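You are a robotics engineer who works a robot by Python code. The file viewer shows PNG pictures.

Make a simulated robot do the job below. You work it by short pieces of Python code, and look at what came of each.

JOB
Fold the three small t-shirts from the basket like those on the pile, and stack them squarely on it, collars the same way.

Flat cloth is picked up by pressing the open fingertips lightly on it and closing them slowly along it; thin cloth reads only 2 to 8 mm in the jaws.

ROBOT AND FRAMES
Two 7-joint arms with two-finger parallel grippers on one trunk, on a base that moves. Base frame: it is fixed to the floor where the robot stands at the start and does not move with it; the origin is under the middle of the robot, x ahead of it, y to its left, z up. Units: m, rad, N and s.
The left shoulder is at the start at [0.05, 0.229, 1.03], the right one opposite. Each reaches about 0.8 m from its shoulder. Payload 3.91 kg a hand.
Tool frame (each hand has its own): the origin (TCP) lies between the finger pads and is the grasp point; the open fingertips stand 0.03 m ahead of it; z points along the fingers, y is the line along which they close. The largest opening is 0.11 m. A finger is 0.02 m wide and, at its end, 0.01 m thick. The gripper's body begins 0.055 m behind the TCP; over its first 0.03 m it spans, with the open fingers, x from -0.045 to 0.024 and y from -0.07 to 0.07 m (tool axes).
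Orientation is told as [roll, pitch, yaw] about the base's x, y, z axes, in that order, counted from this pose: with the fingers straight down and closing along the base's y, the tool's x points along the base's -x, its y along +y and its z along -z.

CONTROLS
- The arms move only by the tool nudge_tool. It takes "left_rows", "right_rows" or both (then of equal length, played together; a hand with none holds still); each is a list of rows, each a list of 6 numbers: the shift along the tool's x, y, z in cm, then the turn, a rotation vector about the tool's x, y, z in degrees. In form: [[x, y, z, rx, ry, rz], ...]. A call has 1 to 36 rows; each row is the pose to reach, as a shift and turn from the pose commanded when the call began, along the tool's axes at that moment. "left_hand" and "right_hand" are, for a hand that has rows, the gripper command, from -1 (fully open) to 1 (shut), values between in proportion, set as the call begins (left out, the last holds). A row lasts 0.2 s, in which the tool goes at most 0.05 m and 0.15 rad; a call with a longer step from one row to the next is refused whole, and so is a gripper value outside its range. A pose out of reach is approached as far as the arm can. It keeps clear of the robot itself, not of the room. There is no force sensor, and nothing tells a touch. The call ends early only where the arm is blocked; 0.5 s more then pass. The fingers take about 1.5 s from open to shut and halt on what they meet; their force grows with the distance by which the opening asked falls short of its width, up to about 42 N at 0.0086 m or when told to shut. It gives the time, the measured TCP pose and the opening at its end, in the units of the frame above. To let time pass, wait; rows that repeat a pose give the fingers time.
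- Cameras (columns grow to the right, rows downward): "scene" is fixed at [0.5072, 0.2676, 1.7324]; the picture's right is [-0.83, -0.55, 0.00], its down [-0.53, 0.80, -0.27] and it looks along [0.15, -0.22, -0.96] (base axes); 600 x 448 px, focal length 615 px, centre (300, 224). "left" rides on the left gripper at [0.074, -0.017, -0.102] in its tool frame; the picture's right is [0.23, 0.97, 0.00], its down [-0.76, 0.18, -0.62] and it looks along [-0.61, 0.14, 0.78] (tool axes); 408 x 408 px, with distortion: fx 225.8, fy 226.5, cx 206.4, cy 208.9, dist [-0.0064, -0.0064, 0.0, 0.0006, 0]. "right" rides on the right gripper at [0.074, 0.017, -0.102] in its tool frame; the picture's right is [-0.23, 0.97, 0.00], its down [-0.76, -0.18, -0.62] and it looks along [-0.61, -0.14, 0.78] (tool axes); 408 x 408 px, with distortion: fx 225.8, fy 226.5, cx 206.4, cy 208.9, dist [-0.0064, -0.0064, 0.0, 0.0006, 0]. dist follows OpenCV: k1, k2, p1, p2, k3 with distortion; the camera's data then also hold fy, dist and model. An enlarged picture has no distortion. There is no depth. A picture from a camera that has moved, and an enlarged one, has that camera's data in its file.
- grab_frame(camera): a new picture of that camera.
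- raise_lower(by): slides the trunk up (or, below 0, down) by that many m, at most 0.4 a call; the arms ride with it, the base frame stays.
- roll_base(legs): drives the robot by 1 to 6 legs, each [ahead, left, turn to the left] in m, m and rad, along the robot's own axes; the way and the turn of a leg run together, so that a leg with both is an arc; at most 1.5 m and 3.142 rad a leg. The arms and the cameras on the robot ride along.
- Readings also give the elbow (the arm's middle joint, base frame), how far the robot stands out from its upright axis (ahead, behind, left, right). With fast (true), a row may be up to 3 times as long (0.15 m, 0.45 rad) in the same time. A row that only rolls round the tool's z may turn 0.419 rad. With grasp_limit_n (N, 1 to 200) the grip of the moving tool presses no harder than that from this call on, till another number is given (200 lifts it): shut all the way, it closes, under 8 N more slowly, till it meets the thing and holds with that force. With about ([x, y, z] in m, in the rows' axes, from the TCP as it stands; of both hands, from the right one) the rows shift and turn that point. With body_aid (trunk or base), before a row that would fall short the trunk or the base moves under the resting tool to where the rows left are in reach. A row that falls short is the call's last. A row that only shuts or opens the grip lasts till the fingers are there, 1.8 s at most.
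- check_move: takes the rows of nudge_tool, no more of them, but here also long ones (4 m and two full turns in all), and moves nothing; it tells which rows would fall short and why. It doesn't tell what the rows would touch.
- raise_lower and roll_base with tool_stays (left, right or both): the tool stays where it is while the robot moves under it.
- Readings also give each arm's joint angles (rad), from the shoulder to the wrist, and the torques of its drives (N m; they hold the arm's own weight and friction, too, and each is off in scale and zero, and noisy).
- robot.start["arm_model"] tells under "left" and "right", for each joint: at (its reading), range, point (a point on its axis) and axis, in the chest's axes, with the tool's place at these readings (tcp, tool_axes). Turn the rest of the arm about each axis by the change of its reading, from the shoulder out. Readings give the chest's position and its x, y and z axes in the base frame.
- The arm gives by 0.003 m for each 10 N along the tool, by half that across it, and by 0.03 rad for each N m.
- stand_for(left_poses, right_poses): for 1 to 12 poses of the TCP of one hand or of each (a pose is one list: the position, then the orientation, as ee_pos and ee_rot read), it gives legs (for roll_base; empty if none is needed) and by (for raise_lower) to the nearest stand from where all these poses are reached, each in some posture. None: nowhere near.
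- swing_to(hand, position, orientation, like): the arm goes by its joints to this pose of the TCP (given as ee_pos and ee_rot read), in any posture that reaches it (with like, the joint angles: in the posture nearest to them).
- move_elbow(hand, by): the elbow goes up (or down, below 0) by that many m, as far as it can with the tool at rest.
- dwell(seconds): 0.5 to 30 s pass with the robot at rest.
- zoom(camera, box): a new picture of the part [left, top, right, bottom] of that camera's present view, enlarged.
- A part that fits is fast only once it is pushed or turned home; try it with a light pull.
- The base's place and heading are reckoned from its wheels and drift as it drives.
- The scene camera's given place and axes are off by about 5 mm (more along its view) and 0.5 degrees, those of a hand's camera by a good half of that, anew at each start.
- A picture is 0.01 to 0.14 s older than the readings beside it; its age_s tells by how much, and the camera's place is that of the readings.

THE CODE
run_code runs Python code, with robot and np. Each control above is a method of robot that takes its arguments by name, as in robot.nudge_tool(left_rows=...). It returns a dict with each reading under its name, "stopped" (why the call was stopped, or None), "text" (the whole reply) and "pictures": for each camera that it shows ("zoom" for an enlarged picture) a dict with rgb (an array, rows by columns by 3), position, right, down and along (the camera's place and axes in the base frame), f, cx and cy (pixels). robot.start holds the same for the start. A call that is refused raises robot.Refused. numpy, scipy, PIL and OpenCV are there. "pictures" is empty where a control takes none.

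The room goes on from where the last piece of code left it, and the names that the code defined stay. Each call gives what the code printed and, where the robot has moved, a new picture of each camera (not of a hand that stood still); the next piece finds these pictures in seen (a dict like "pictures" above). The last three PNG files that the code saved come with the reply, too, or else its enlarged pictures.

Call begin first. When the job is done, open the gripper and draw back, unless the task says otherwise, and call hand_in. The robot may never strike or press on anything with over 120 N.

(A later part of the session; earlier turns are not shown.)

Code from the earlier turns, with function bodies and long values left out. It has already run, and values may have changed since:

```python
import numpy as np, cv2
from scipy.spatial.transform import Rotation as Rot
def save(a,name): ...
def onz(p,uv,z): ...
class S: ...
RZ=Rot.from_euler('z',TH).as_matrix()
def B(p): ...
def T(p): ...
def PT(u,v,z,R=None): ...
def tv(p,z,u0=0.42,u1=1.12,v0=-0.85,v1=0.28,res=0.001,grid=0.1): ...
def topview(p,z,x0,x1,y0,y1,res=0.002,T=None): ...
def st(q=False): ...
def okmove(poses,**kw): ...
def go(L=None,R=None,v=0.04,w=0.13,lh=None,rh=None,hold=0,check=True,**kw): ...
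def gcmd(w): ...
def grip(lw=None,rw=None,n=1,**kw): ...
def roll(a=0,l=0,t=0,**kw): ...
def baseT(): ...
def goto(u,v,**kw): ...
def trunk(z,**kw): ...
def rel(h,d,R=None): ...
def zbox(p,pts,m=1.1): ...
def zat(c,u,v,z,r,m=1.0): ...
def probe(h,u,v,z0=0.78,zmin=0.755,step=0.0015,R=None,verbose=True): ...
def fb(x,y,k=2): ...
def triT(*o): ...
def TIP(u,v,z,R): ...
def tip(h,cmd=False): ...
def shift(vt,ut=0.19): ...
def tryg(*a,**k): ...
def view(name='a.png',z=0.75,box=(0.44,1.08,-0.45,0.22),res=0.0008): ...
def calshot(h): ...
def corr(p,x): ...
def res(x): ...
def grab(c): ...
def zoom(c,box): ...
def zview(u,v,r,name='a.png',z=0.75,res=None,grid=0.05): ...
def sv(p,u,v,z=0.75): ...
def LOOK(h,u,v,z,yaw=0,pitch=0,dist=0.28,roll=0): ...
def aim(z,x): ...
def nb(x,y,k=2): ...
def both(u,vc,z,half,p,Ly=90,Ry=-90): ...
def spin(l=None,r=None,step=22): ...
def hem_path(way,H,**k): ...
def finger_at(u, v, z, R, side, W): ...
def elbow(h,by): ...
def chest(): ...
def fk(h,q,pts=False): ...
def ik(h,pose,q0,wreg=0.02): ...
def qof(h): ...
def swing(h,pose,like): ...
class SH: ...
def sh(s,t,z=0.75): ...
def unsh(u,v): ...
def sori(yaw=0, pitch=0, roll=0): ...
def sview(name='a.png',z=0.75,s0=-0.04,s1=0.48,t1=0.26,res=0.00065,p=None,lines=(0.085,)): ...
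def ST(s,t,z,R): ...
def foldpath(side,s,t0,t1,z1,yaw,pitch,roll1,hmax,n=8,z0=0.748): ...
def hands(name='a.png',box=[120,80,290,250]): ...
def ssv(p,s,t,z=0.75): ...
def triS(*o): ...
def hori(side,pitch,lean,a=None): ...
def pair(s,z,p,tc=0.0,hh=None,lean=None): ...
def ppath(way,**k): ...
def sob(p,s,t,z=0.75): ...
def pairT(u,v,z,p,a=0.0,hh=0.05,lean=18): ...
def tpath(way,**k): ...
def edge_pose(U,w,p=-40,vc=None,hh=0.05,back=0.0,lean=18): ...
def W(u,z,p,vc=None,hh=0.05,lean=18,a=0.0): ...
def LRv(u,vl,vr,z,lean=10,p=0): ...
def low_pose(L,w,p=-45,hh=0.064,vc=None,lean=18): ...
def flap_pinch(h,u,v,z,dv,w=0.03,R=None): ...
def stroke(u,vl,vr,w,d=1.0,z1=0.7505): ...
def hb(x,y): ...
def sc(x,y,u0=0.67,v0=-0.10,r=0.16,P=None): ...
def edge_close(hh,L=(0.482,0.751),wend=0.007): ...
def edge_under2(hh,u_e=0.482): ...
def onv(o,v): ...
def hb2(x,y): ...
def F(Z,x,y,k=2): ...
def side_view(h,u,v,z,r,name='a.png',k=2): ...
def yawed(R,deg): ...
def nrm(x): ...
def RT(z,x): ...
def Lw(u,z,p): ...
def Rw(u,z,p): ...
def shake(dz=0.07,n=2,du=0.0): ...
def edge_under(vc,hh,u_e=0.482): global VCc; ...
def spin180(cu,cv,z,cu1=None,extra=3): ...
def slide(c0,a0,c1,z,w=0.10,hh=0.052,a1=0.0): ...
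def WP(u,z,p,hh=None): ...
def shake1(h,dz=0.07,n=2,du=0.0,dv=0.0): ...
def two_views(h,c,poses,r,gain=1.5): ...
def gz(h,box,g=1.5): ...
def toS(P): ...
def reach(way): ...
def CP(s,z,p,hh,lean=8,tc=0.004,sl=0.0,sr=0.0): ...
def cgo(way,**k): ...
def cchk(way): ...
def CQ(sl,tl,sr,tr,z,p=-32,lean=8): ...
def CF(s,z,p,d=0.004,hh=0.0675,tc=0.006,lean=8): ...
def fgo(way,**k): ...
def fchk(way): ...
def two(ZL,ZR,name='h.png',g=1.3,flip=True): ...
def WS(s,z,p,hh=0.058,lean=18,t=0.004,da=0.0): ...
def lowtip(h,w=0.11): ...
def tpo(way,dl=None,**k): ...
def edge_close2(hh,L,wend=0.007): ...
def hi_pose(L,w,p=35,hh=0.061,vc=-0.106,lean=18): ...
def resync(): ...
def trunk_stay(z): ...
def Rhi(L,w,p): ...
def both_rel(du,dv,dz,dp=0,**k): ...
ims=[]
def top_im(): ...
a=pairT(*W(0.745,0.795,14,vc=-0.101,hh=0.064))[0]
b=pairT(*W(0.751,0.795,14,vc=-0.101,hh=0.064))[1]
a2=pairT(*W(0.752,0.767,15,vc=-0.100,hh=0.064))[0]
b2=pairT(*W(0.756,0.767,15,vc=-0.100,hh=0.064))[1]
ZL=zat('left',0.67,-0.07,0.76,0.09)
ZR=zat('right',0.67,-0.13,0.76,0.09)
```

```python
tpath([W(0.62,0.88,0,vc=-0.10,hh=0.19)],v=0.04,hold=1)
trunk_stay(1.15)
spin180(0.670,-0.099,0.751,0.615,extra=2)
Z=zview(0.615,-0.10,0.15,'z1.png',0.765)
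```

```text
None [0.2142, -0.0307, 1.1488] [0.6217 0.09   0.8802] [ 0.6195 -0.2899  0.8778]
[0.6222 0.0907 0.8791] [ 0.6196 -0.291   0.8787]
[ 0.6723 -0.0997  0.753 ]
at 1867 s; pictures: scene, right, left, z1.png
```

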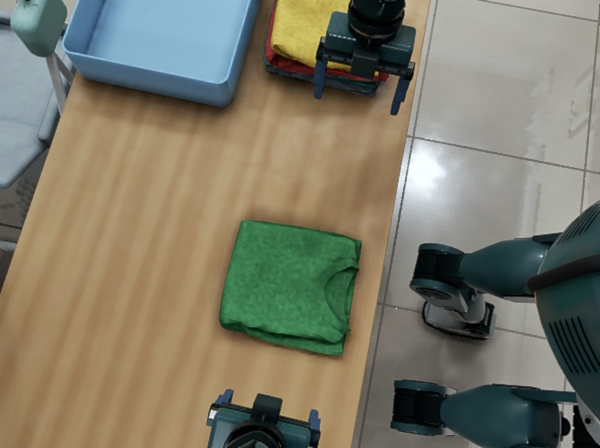

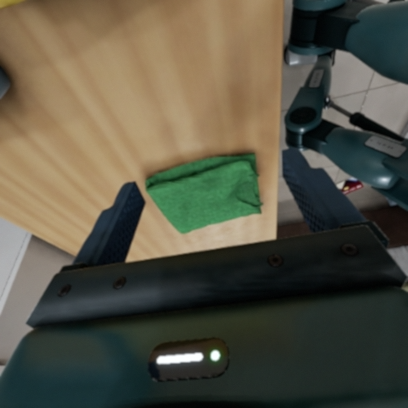

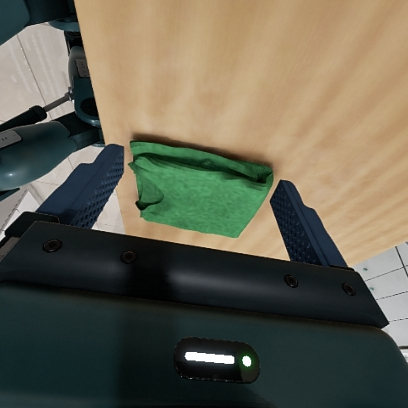

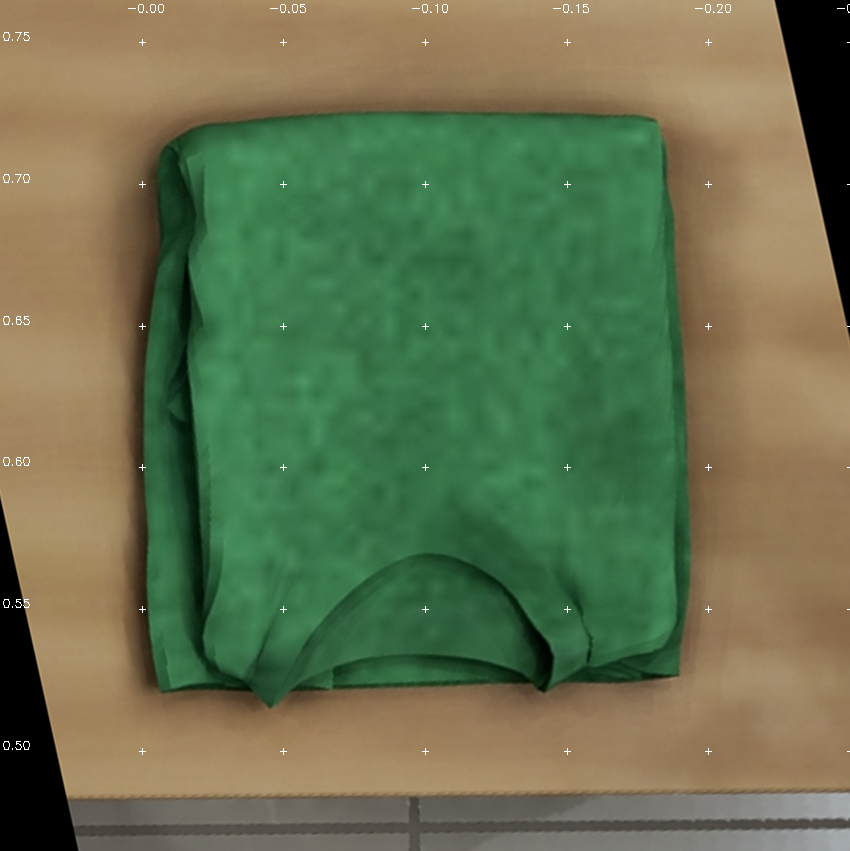

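```python
trunk_stay(1.22)
slide((0.628,-0.098),np.radians(1.0),(0.556,-0.099),0.752,w=0.095)
Z=zview(0.55,-0.10,0.15,'z1.png',0.76)
DL=-0.004; VCc=-0.099; HE=0.056
tpo([W(0.49,0.84,-15,hh=HE),low_pose((0.432,0.77),0.11,-40,HE)],v=0.04,lh=-1,rh=-1,grasp_limit_n=200)
tpo([low_pose((0.431,0.735),0.11,-40,HE),low_pose((0.437,0.706),0.11,-41,HE),low_pose((0.468,0.703),0.11,-43,HE),low_pose((0.468,0.725),0.11,-43,HE),low_pose((0.469,0.751),0.11,-43,HE)],v=0.011,hold=1)
tpo([low_pose((0.481,0.752),0.11,-43,HE)],v=0.004,hold=2)
ZL=zoom('left',[40,80,200,240]); ZR=zoom('right',[220,80,380,240]); two(ZL,ZR,'h1.png',g=1.5,flip=False)
```

```text
None [0.2151, -0.0315, 1.2182] [0.5994 0.0886 0.8703] [ 0.582  -0.3489  0.9211]
[0.5994 0.0886 0.8706] [ 0.582  -0.3489  0.9215]
at 1883 s; pictures: scene, right, left, z1.png, h1.png
```

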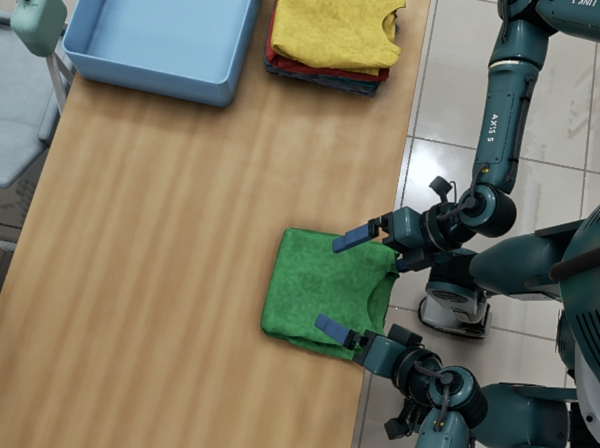

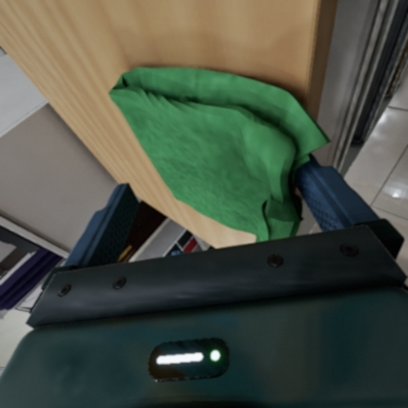

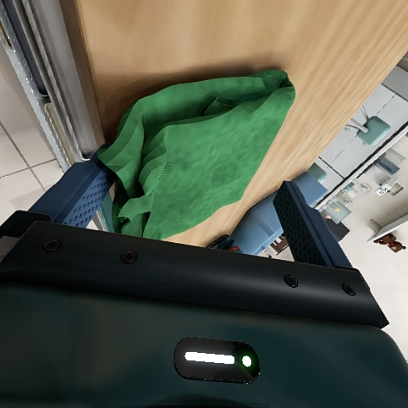

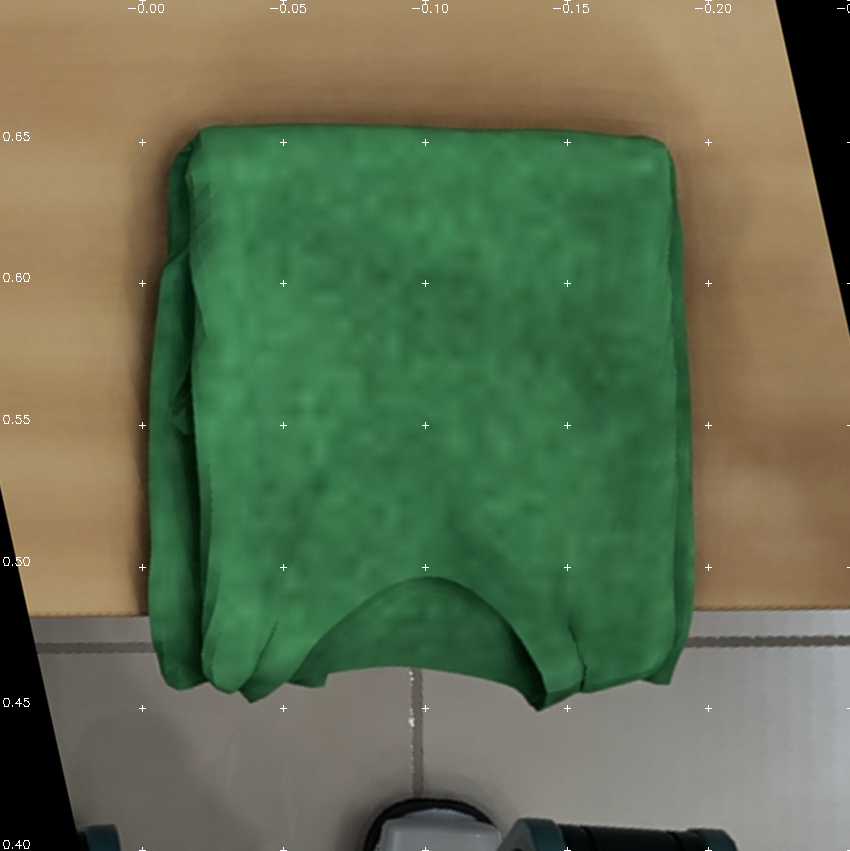

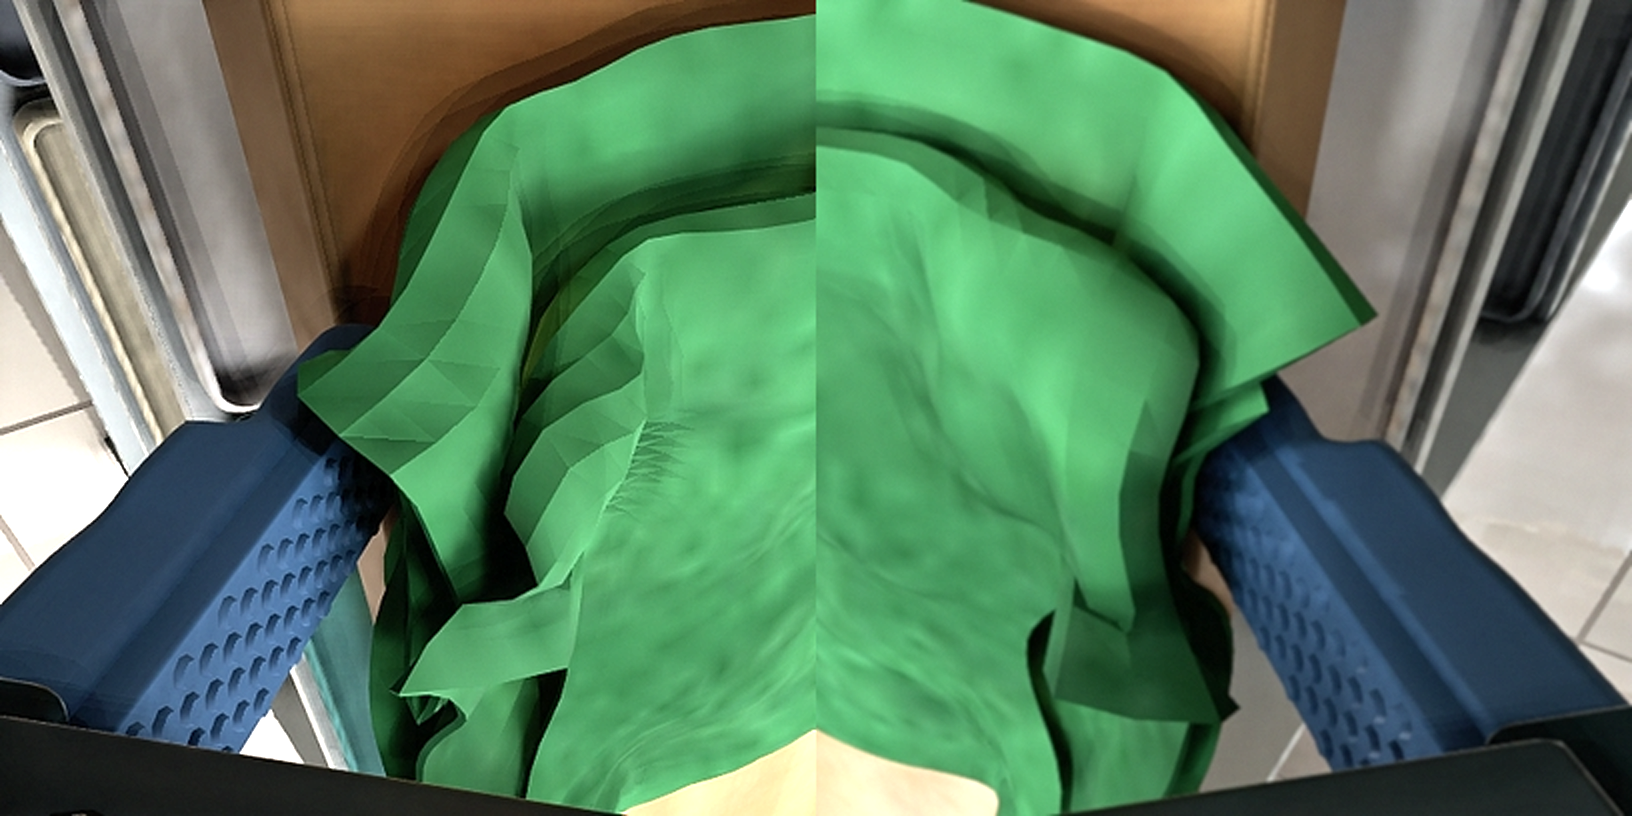

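```python
edge_close2(HE,(0.484,0.7525))
tpo([W(0.492,0.79,-38,hh=HE),W(0.503,0.83,-29,hh=HE)],v=0.012,hold=2)
print(S.last['left_grip_width'],S.last['right_grip_width'])
ZL=zoom('left',[110,50,310,250]); ZR=zoom('right',[100,50,300,250]); two(ZL,ZR,'h2.png',g=1.5,flip=False)
```

```text
0.0083 0.0072
0.0071 0.0071
at 1890 s; pictures: scene, right, left, h2.png
```

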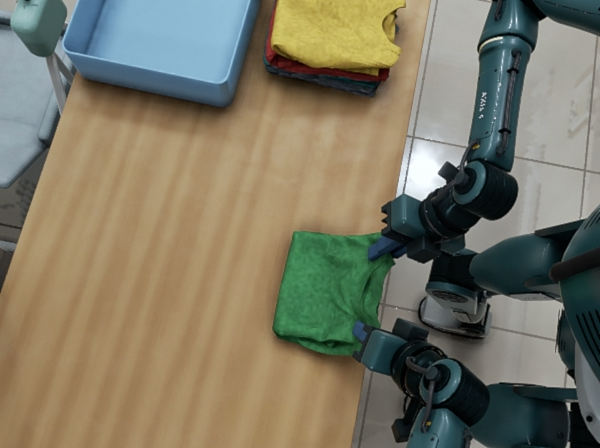

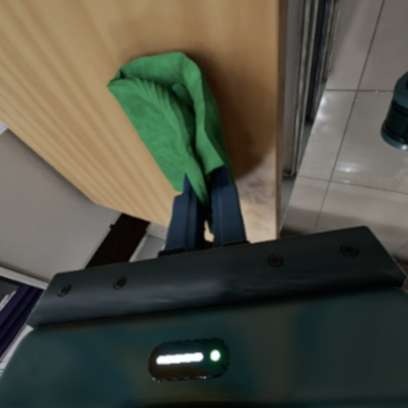

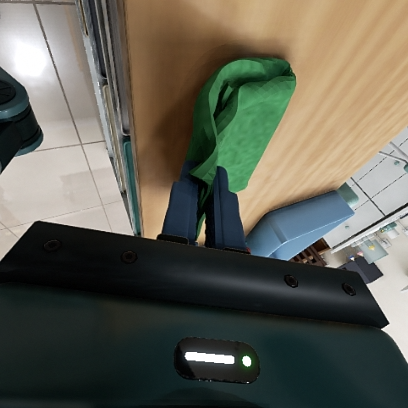

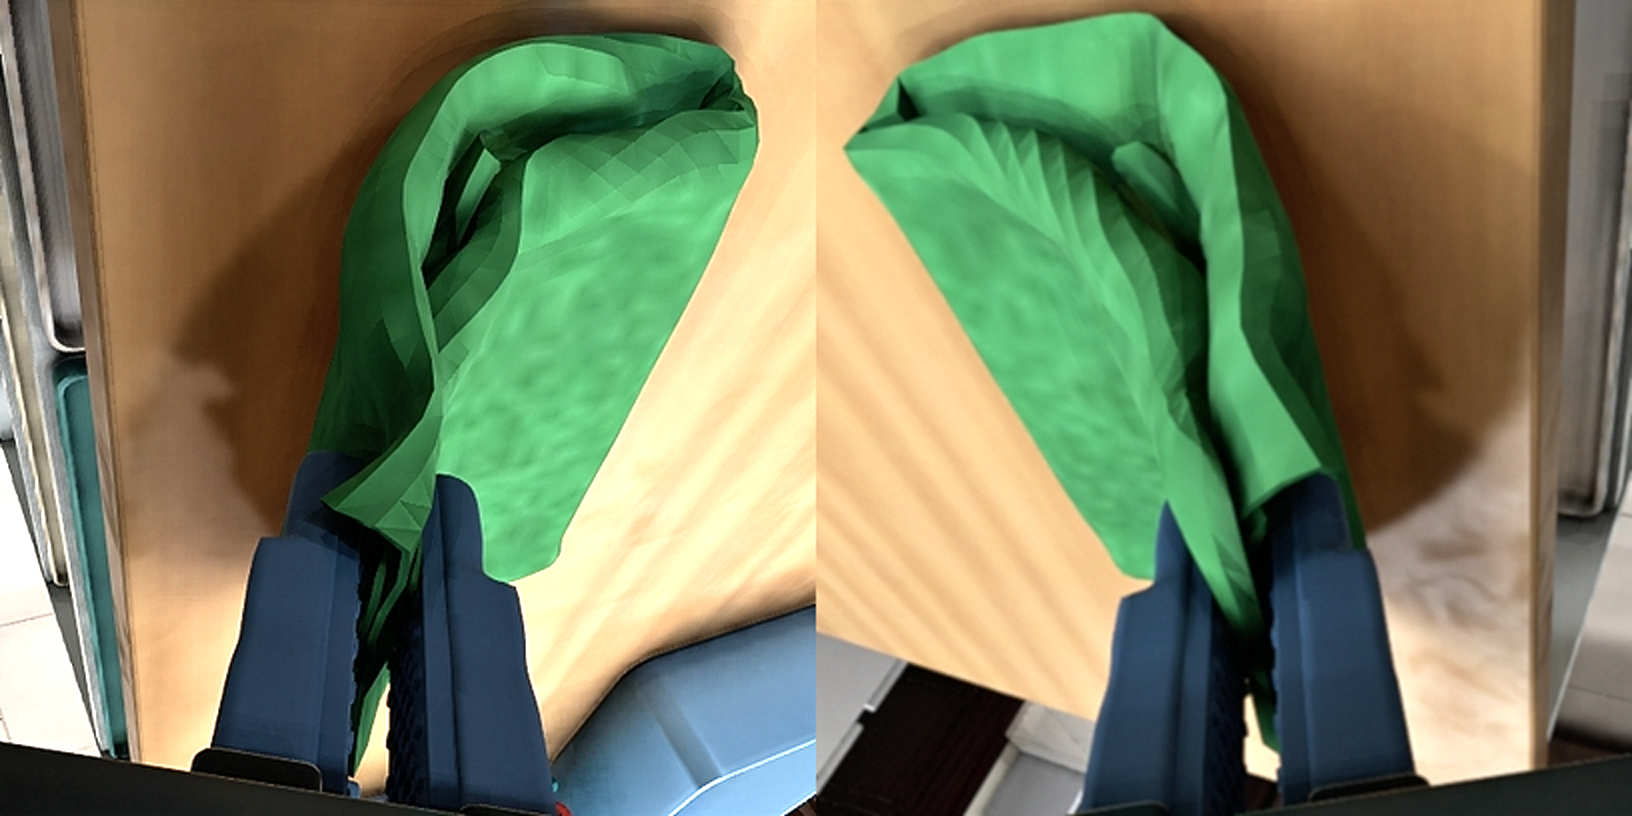

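```python
tpo([W(0.54,0.895,-15,hh=HE),W(0.58,0.97,-5,hh=HE),W(0.60,1.09,0,hh=HE+0.001)],v=0.018,hold=3)
print(S.last['left_grip_width'],S.last['right_grip_width'])
shift(-0.555)
print(baseT(),tip('left'),tip('right'),S.last['left_grip_width'],S.last['right_grip_width'])
ZL=zoom('left',[140,0,350,210]); ZR=zoom('right',[55,0,265,210])
two(ZL,ZR,'h.png',g=1.1,flip=False)
a=tv(ZL,0.835,0.50,0.80,-0.71,-0.41,res=0.0005,grid=0.05); b=tv(ZR,0.835,0.50,0.80,-0.71,-0.41,res=0.0005,grid=0.05)
save(np.hstack([np.array(a),np.array(b)]),'t.png')
```

```text
0.0069 0.007
(np.float64(0.18820315752155062), np.float64(-0.5564195283227562), np.float64(0.036263552317230496)) [ 0.5971 -0.486   1.0897] [ 0.6019 -0.6004  1.0897] 0.0069 0.007
at 1902 s; pictures: scene, right, left, h.png, t.png
```

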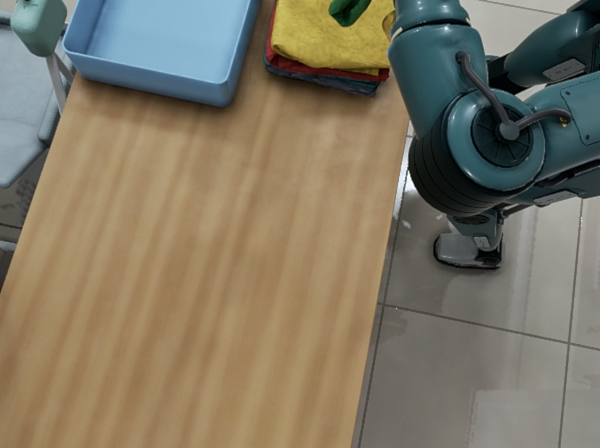

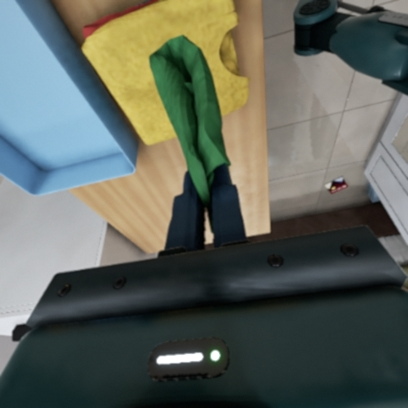

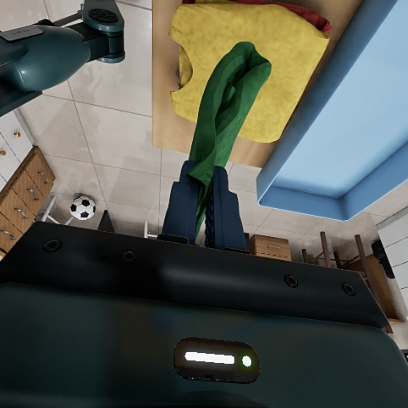

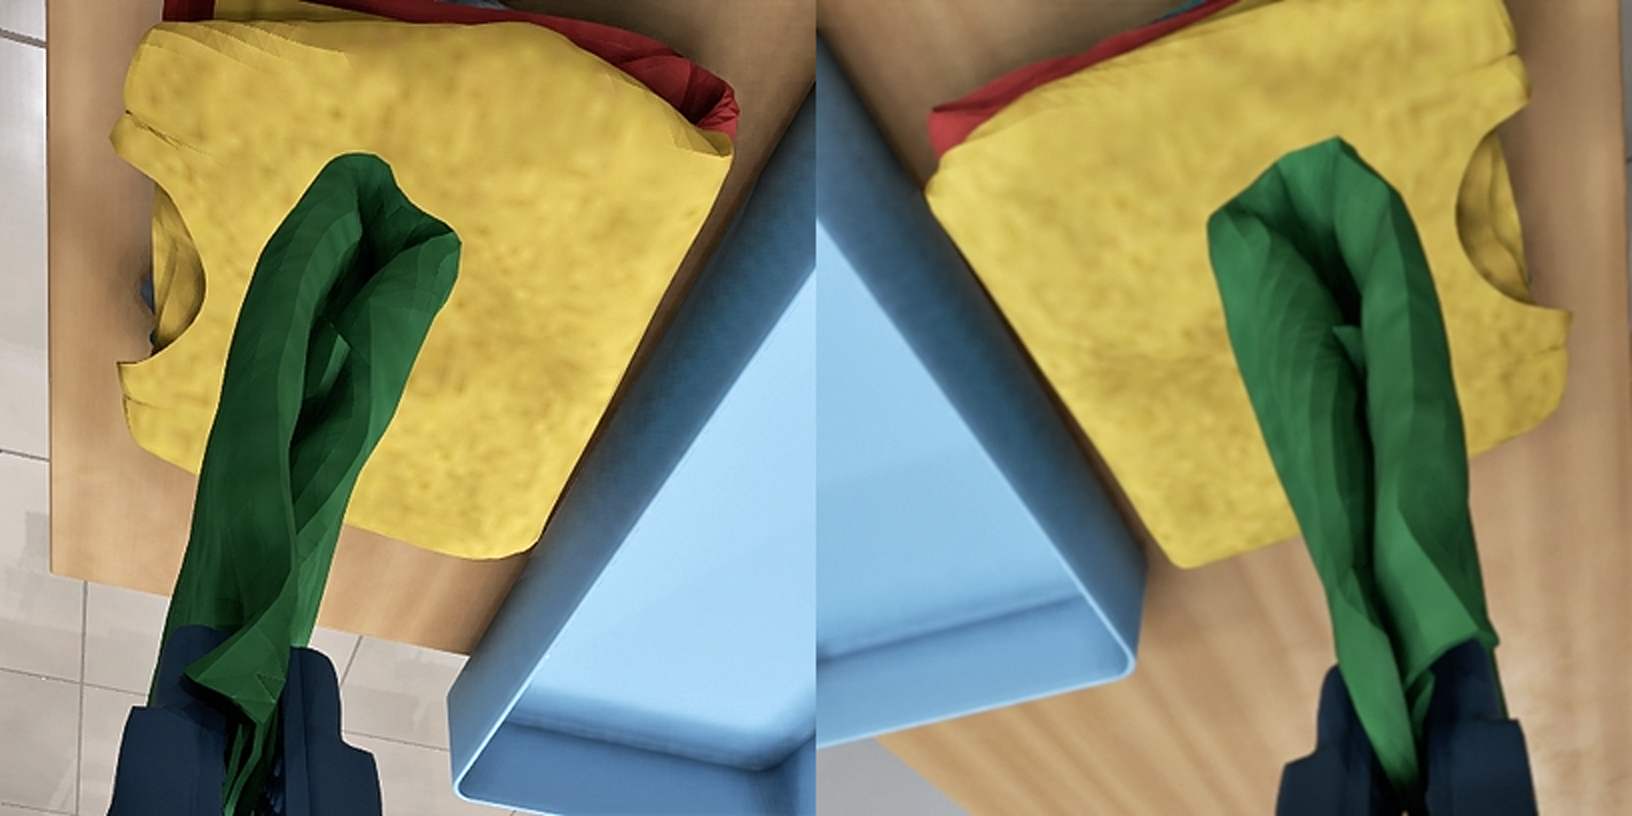

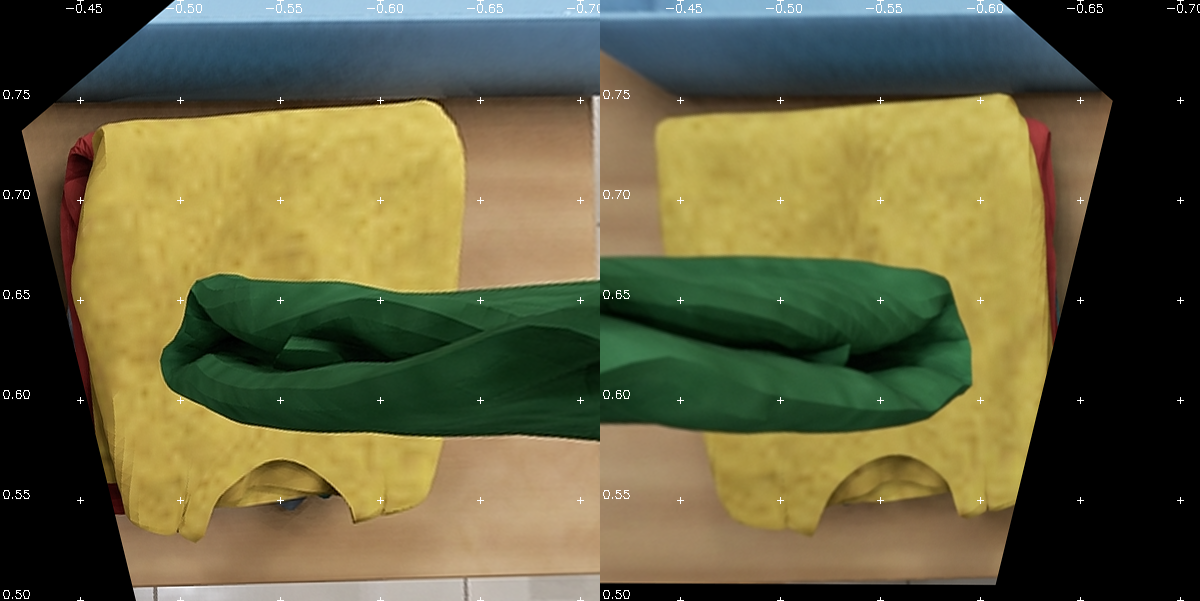

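```python
AP=np.radians(2.0); VP=-0.546; HE=0.057; DL=-0.003
tpo([WP(0.68,1.075,0),WP(0.732,1.06,0),WP(0.733,1.035,0)],v=0.015,hold=3)
print(tip('left'),tip('right'))
ZL=zoom('left',[120,0,320,200]); ZR=zoom('right',[90,0,290,200]); two(ZL,ZR,'h.png',g=1.1,flip=False)
Z=zat('scene',0.70,-0.52,0.85,0.12); save(Z['rgb'],'s.png')
```

```text
[ 0.7271 -0.4844  1.0352] [ 0.734  -0.5998  1.0353]
at 1908 s; pictures: scene, right, left, h.png, s.png
```

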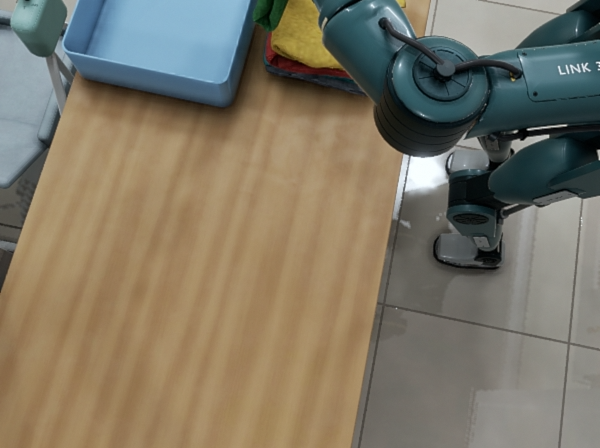

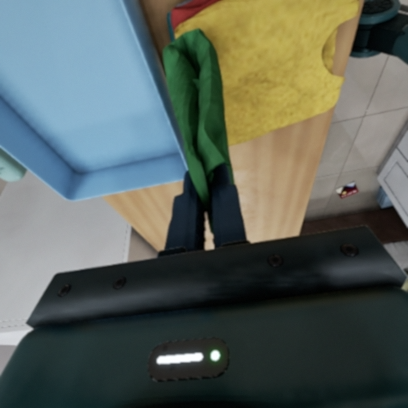

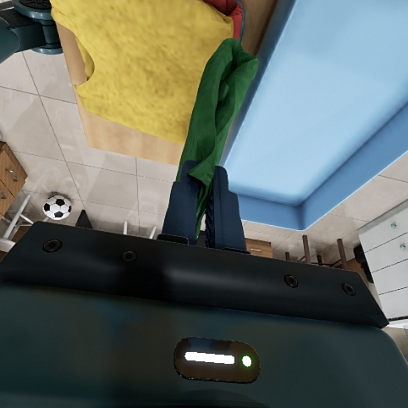

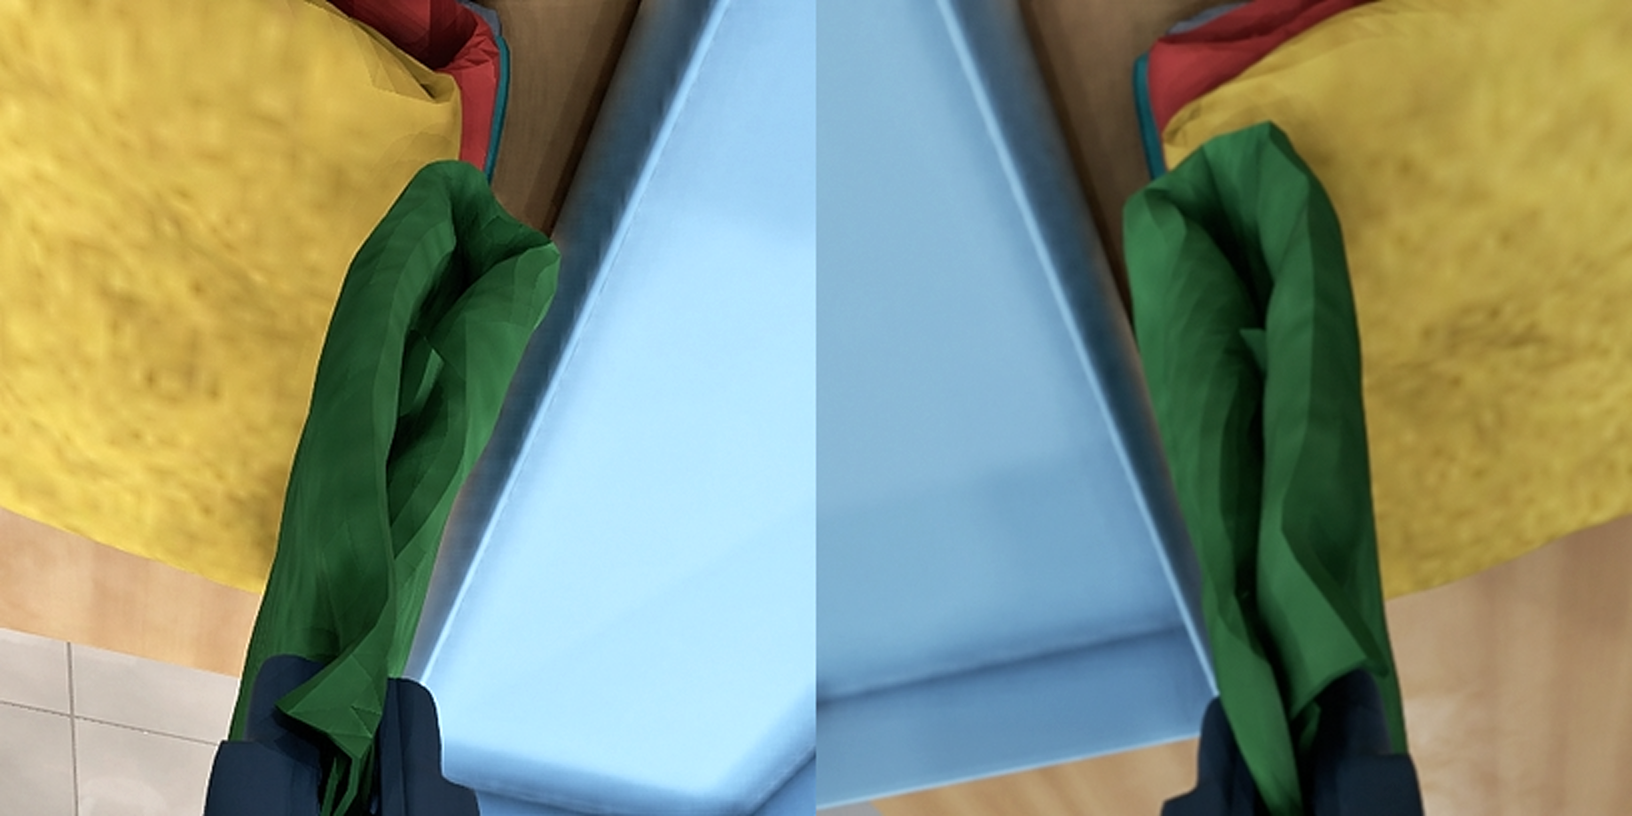

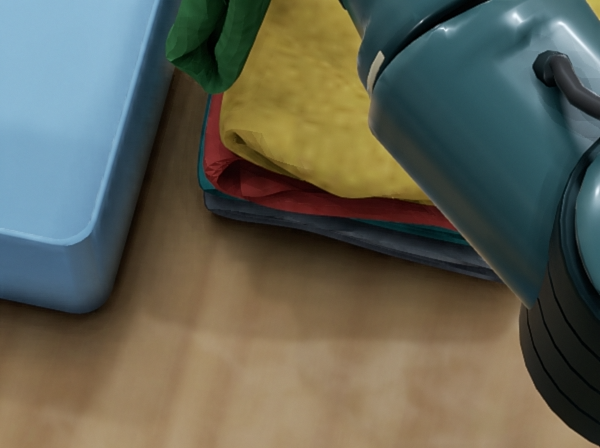

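```python
print('green left end',triT(hb(450,162),(Z,(213,92))),triT(hb(557,245),(Z,(168,57))))
print('yellow left',triT(hb(455,95),(Z,(224,135))),'red',triT(hb(497,45),(Z,(204,165))))
for z in (0.865,0.875,0.885):
    print(z,[np.round(T(onz(*hb(*q),z)),3).tolist() for q in [(450,162),(557,245),(1270,122),(1128,205)]])
print([np.round(T(onz(*hb(*q),z)),3).tolist() for q,z in [((455,95),0.848),((1165,135),0.843),((490,35),0.80),((1155,45),0.80)]])
```

```text
green left end (array([ 0.7363, -0.4592,  0.88  ]), [0.0018, 0.0018]) (array([ 0.7622, -0.4623,  0.8989]), [0.0, 0.0])
yellow left (array([ 0.7345, -0.459 ,  0.8386]), [0.0008, 0.0008]) red (array([ 0.7448, -0.4519,  0.8149]), [0.0001, 0.0001])
0.865 [[0.736, -0.465, 0.865], [0.77, -0.475, 0.865], [0.723, -0.622, 0.865], [0.763, -0.613, 0.865]]
0.875 [[0.735, -0.461, 0.875], [0.768, -0.471, 0.875], [0.722, -0.626, 0.875], [0.761, -0.616, 0.875]]
0.885 [[0.734, -0.458, 0.885], [0.765, -0.467, 0.885], [0.722, -0.629, 0.885], [0.759, -0.62, 0.885]]
[[0.734, -0.456, 0.848], [0.751, -0.618, 0.843], [0.744, -0.454, 0.8], [0.752, -0.626, 0.8]]
at 1908 s; pictures: none, as the robot has not moved
```

```python
AP=np.radians(2.5); VP=-0.5465
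tpo([WP(0.733,1.0,3),WP(0.714,0.987,3),WP(0.678,0.968,-5),WP(0.648,0.943,-14),WP(0.619,0.909,-27)],v=0.012,hold=2)
print(tip('left'),tip('right'))
ZL=zoom('left',[120,0,380,260]); ZR=zoom('right',[30,0,290,260]); two(ZL,ZR,'h.png',g=1.1,flip=False)
Z=zat('scene',0.68,-0.52,0.85,0.12); save(Z['rgb'],'s.png')
```

```text
[ 0.6122 -0.4887  0.9113] [ 0.6208 -0.6043  0.9091]
at 1913 s; pictures: scene, right, left, h.png, s.png
```

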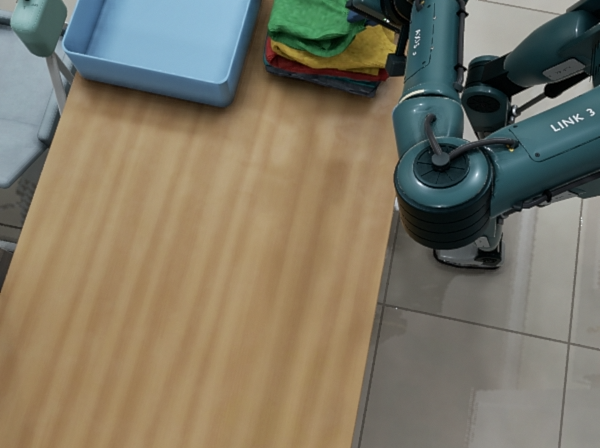

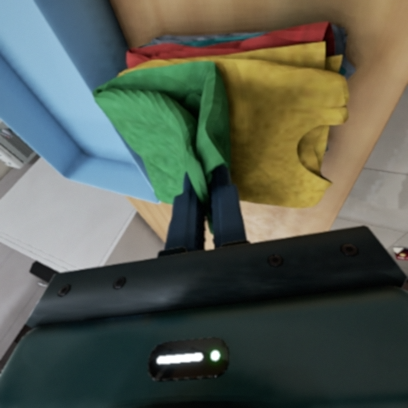

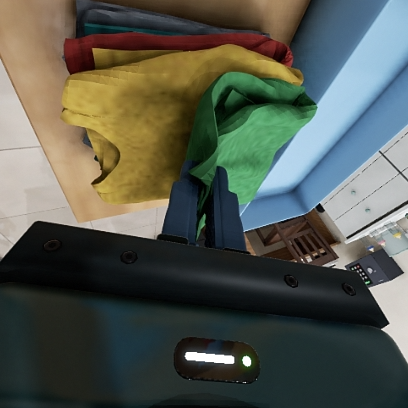

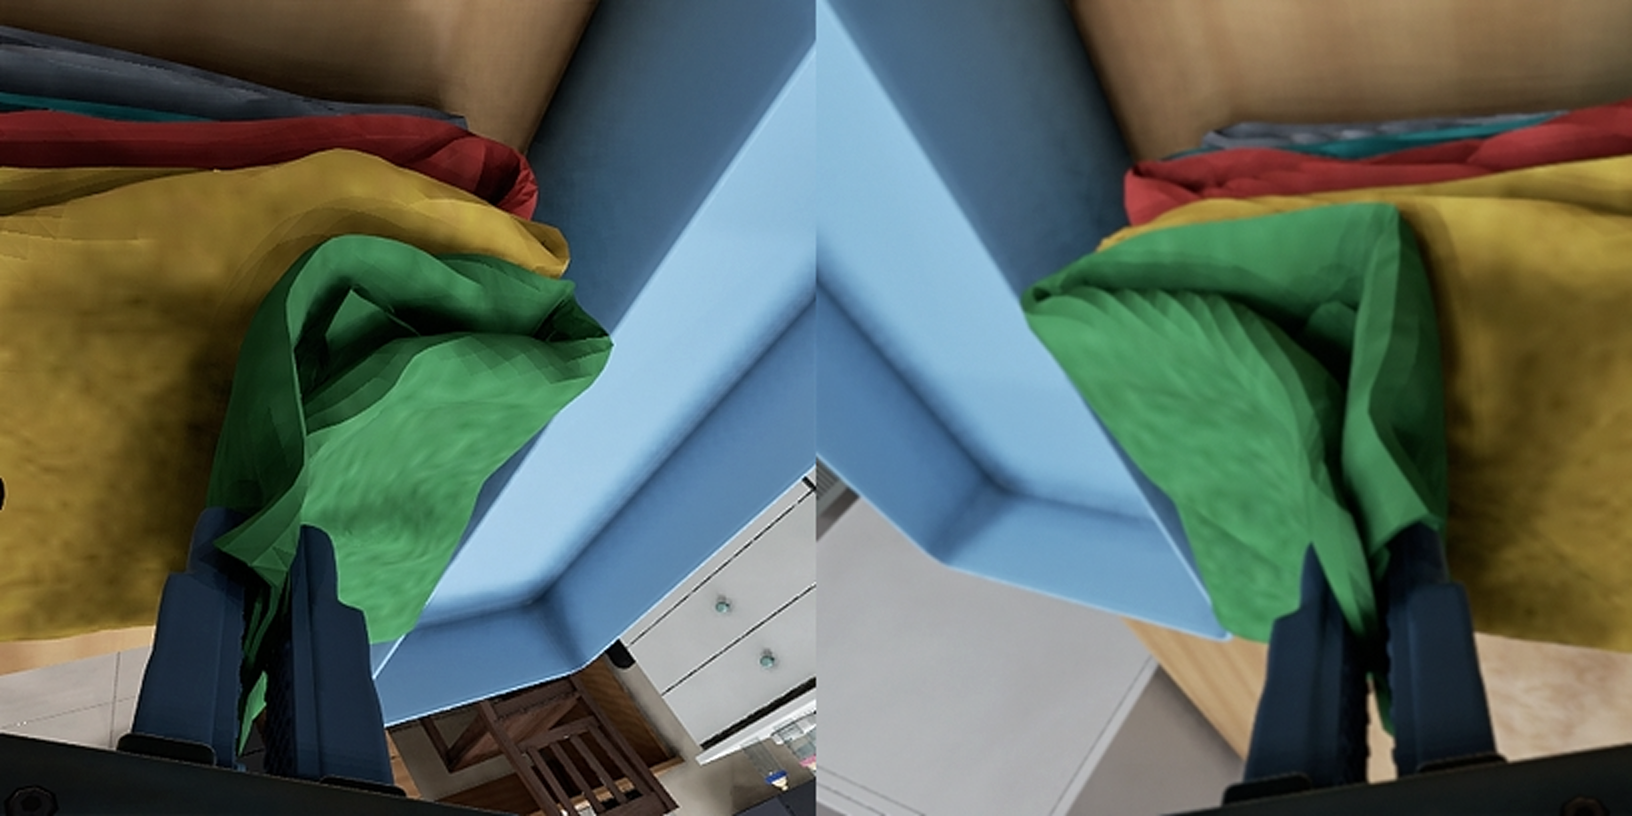

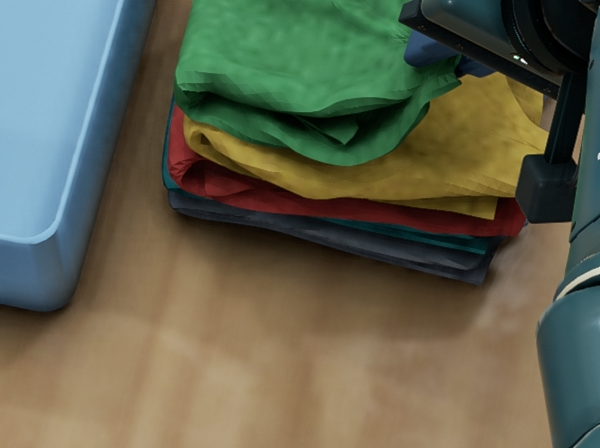

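```python
print('green',triT(hb(612,342),(Z,(175,82))),'yellow',triT(hb(568,262),(Z,(185,128))))
print([np.round(T(onz(*hb(*q),0.865)),3).tolist() for q in [(1022,300)]])
tpo([WP(0.597,0.878,-37),WP(0.585,0.853,-43)],v=0.010,hold=2)
print(tip('left'),tip('right'))
ZL=zoom('left',[100,20,400,320]); ZR=zoom('right',[10,20,310,320]); two(ZL,ZR,'h.png',g=1.1,flip=False)
Z=zat('scene',0.66,-0.52,0.85,0.13); save(Z['rgb'],'s.png')
```

```text
green (array([ 0.7435, -0.4724,  0.8639]), [0.0014, 0.0014]) yellow (array([ 0.7363, -0.4619,  0.8384]), [0.0007, 0.0007])
[[0.742, -0.626, 0.865]]
[ 0.5777 -0.4902  0.8539] [ 0.5882 -0.6055  0.853 ]
at 1917 s; pictures: scene, right, left, h.png, s.png
```

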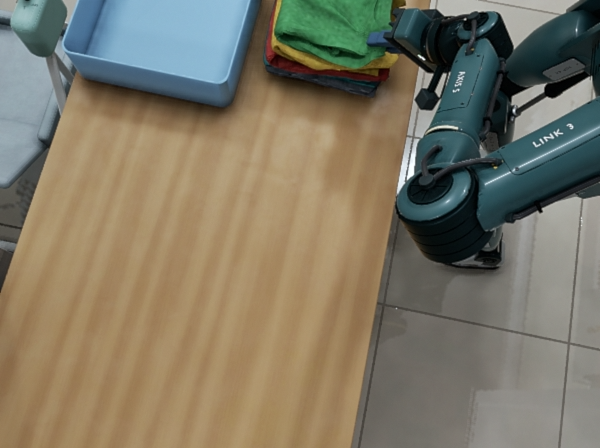

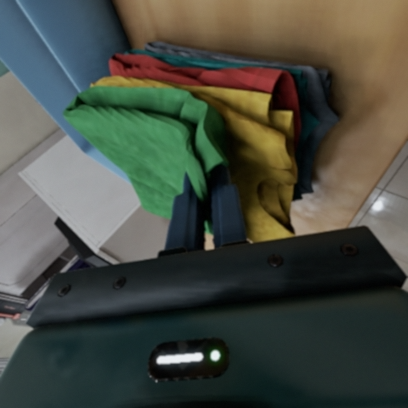

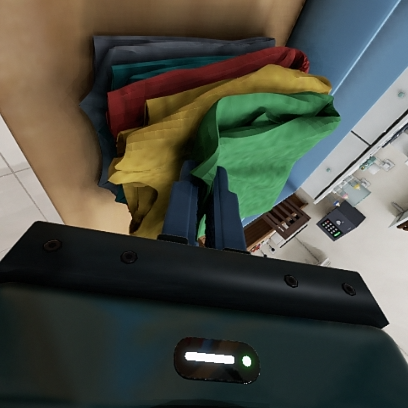

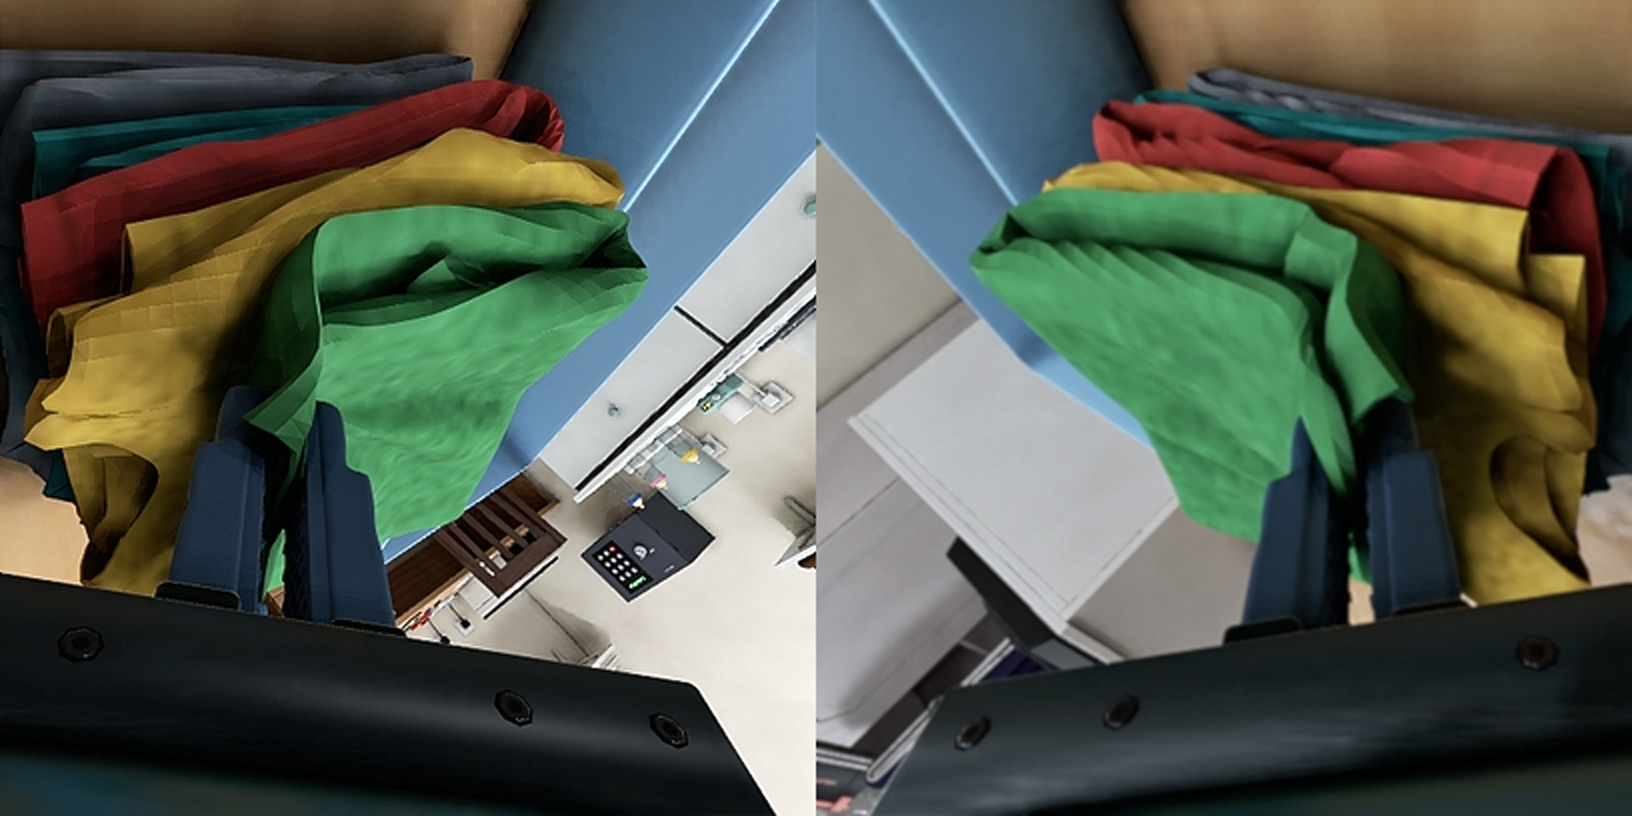

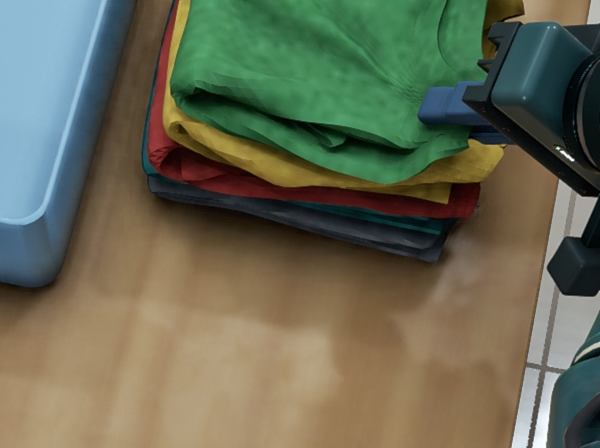

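```python
tpo([WP(0.584,0.847,-44)],v=0.004,hold=1)
tpo([WP(0.585,0.850,-44)],v=0.004,lh=gcmd(0.024),rh=gcmd(0.024),hold=4)
print(S.last['left_grip_width'],S.last['right_grip_width'])
tpo([WP(0.566,0.854,-43),WP(0.538,0.856,-38),WP(0.510,0.860,-30),WP(0.512,0.905,-15)],v=0.01,hold=1)
tpo([WP(0.56,0.98,-5,0.07),WP(0.62,1.05,0,0.075)],v=0.03,hold=2,lh=gcmd(0.1),rh=gcmd(0.1),grasp_limit_n=200)
ZL=zoom('left',[110,0,370,260]); ZR=zoom('right',[40,0,300,260])
a=tv(ZL,0.855,0.50,0.80,-0.71,-0.41,res=0.0005,grid=0.05); b=tv(ZR,0.855,0.50,0.80,-0.71,-0.41,res=0.0005,grid=0.05)
save(np.hstack([np.array(a),np.array(b)]),'t.png')
two(ZL,ZR,'h.png',g=1.1,flip=False)
```

```text
0.0239 0.0238
at 1925 s; pictures: scene, right, left, t.png, h.png
```

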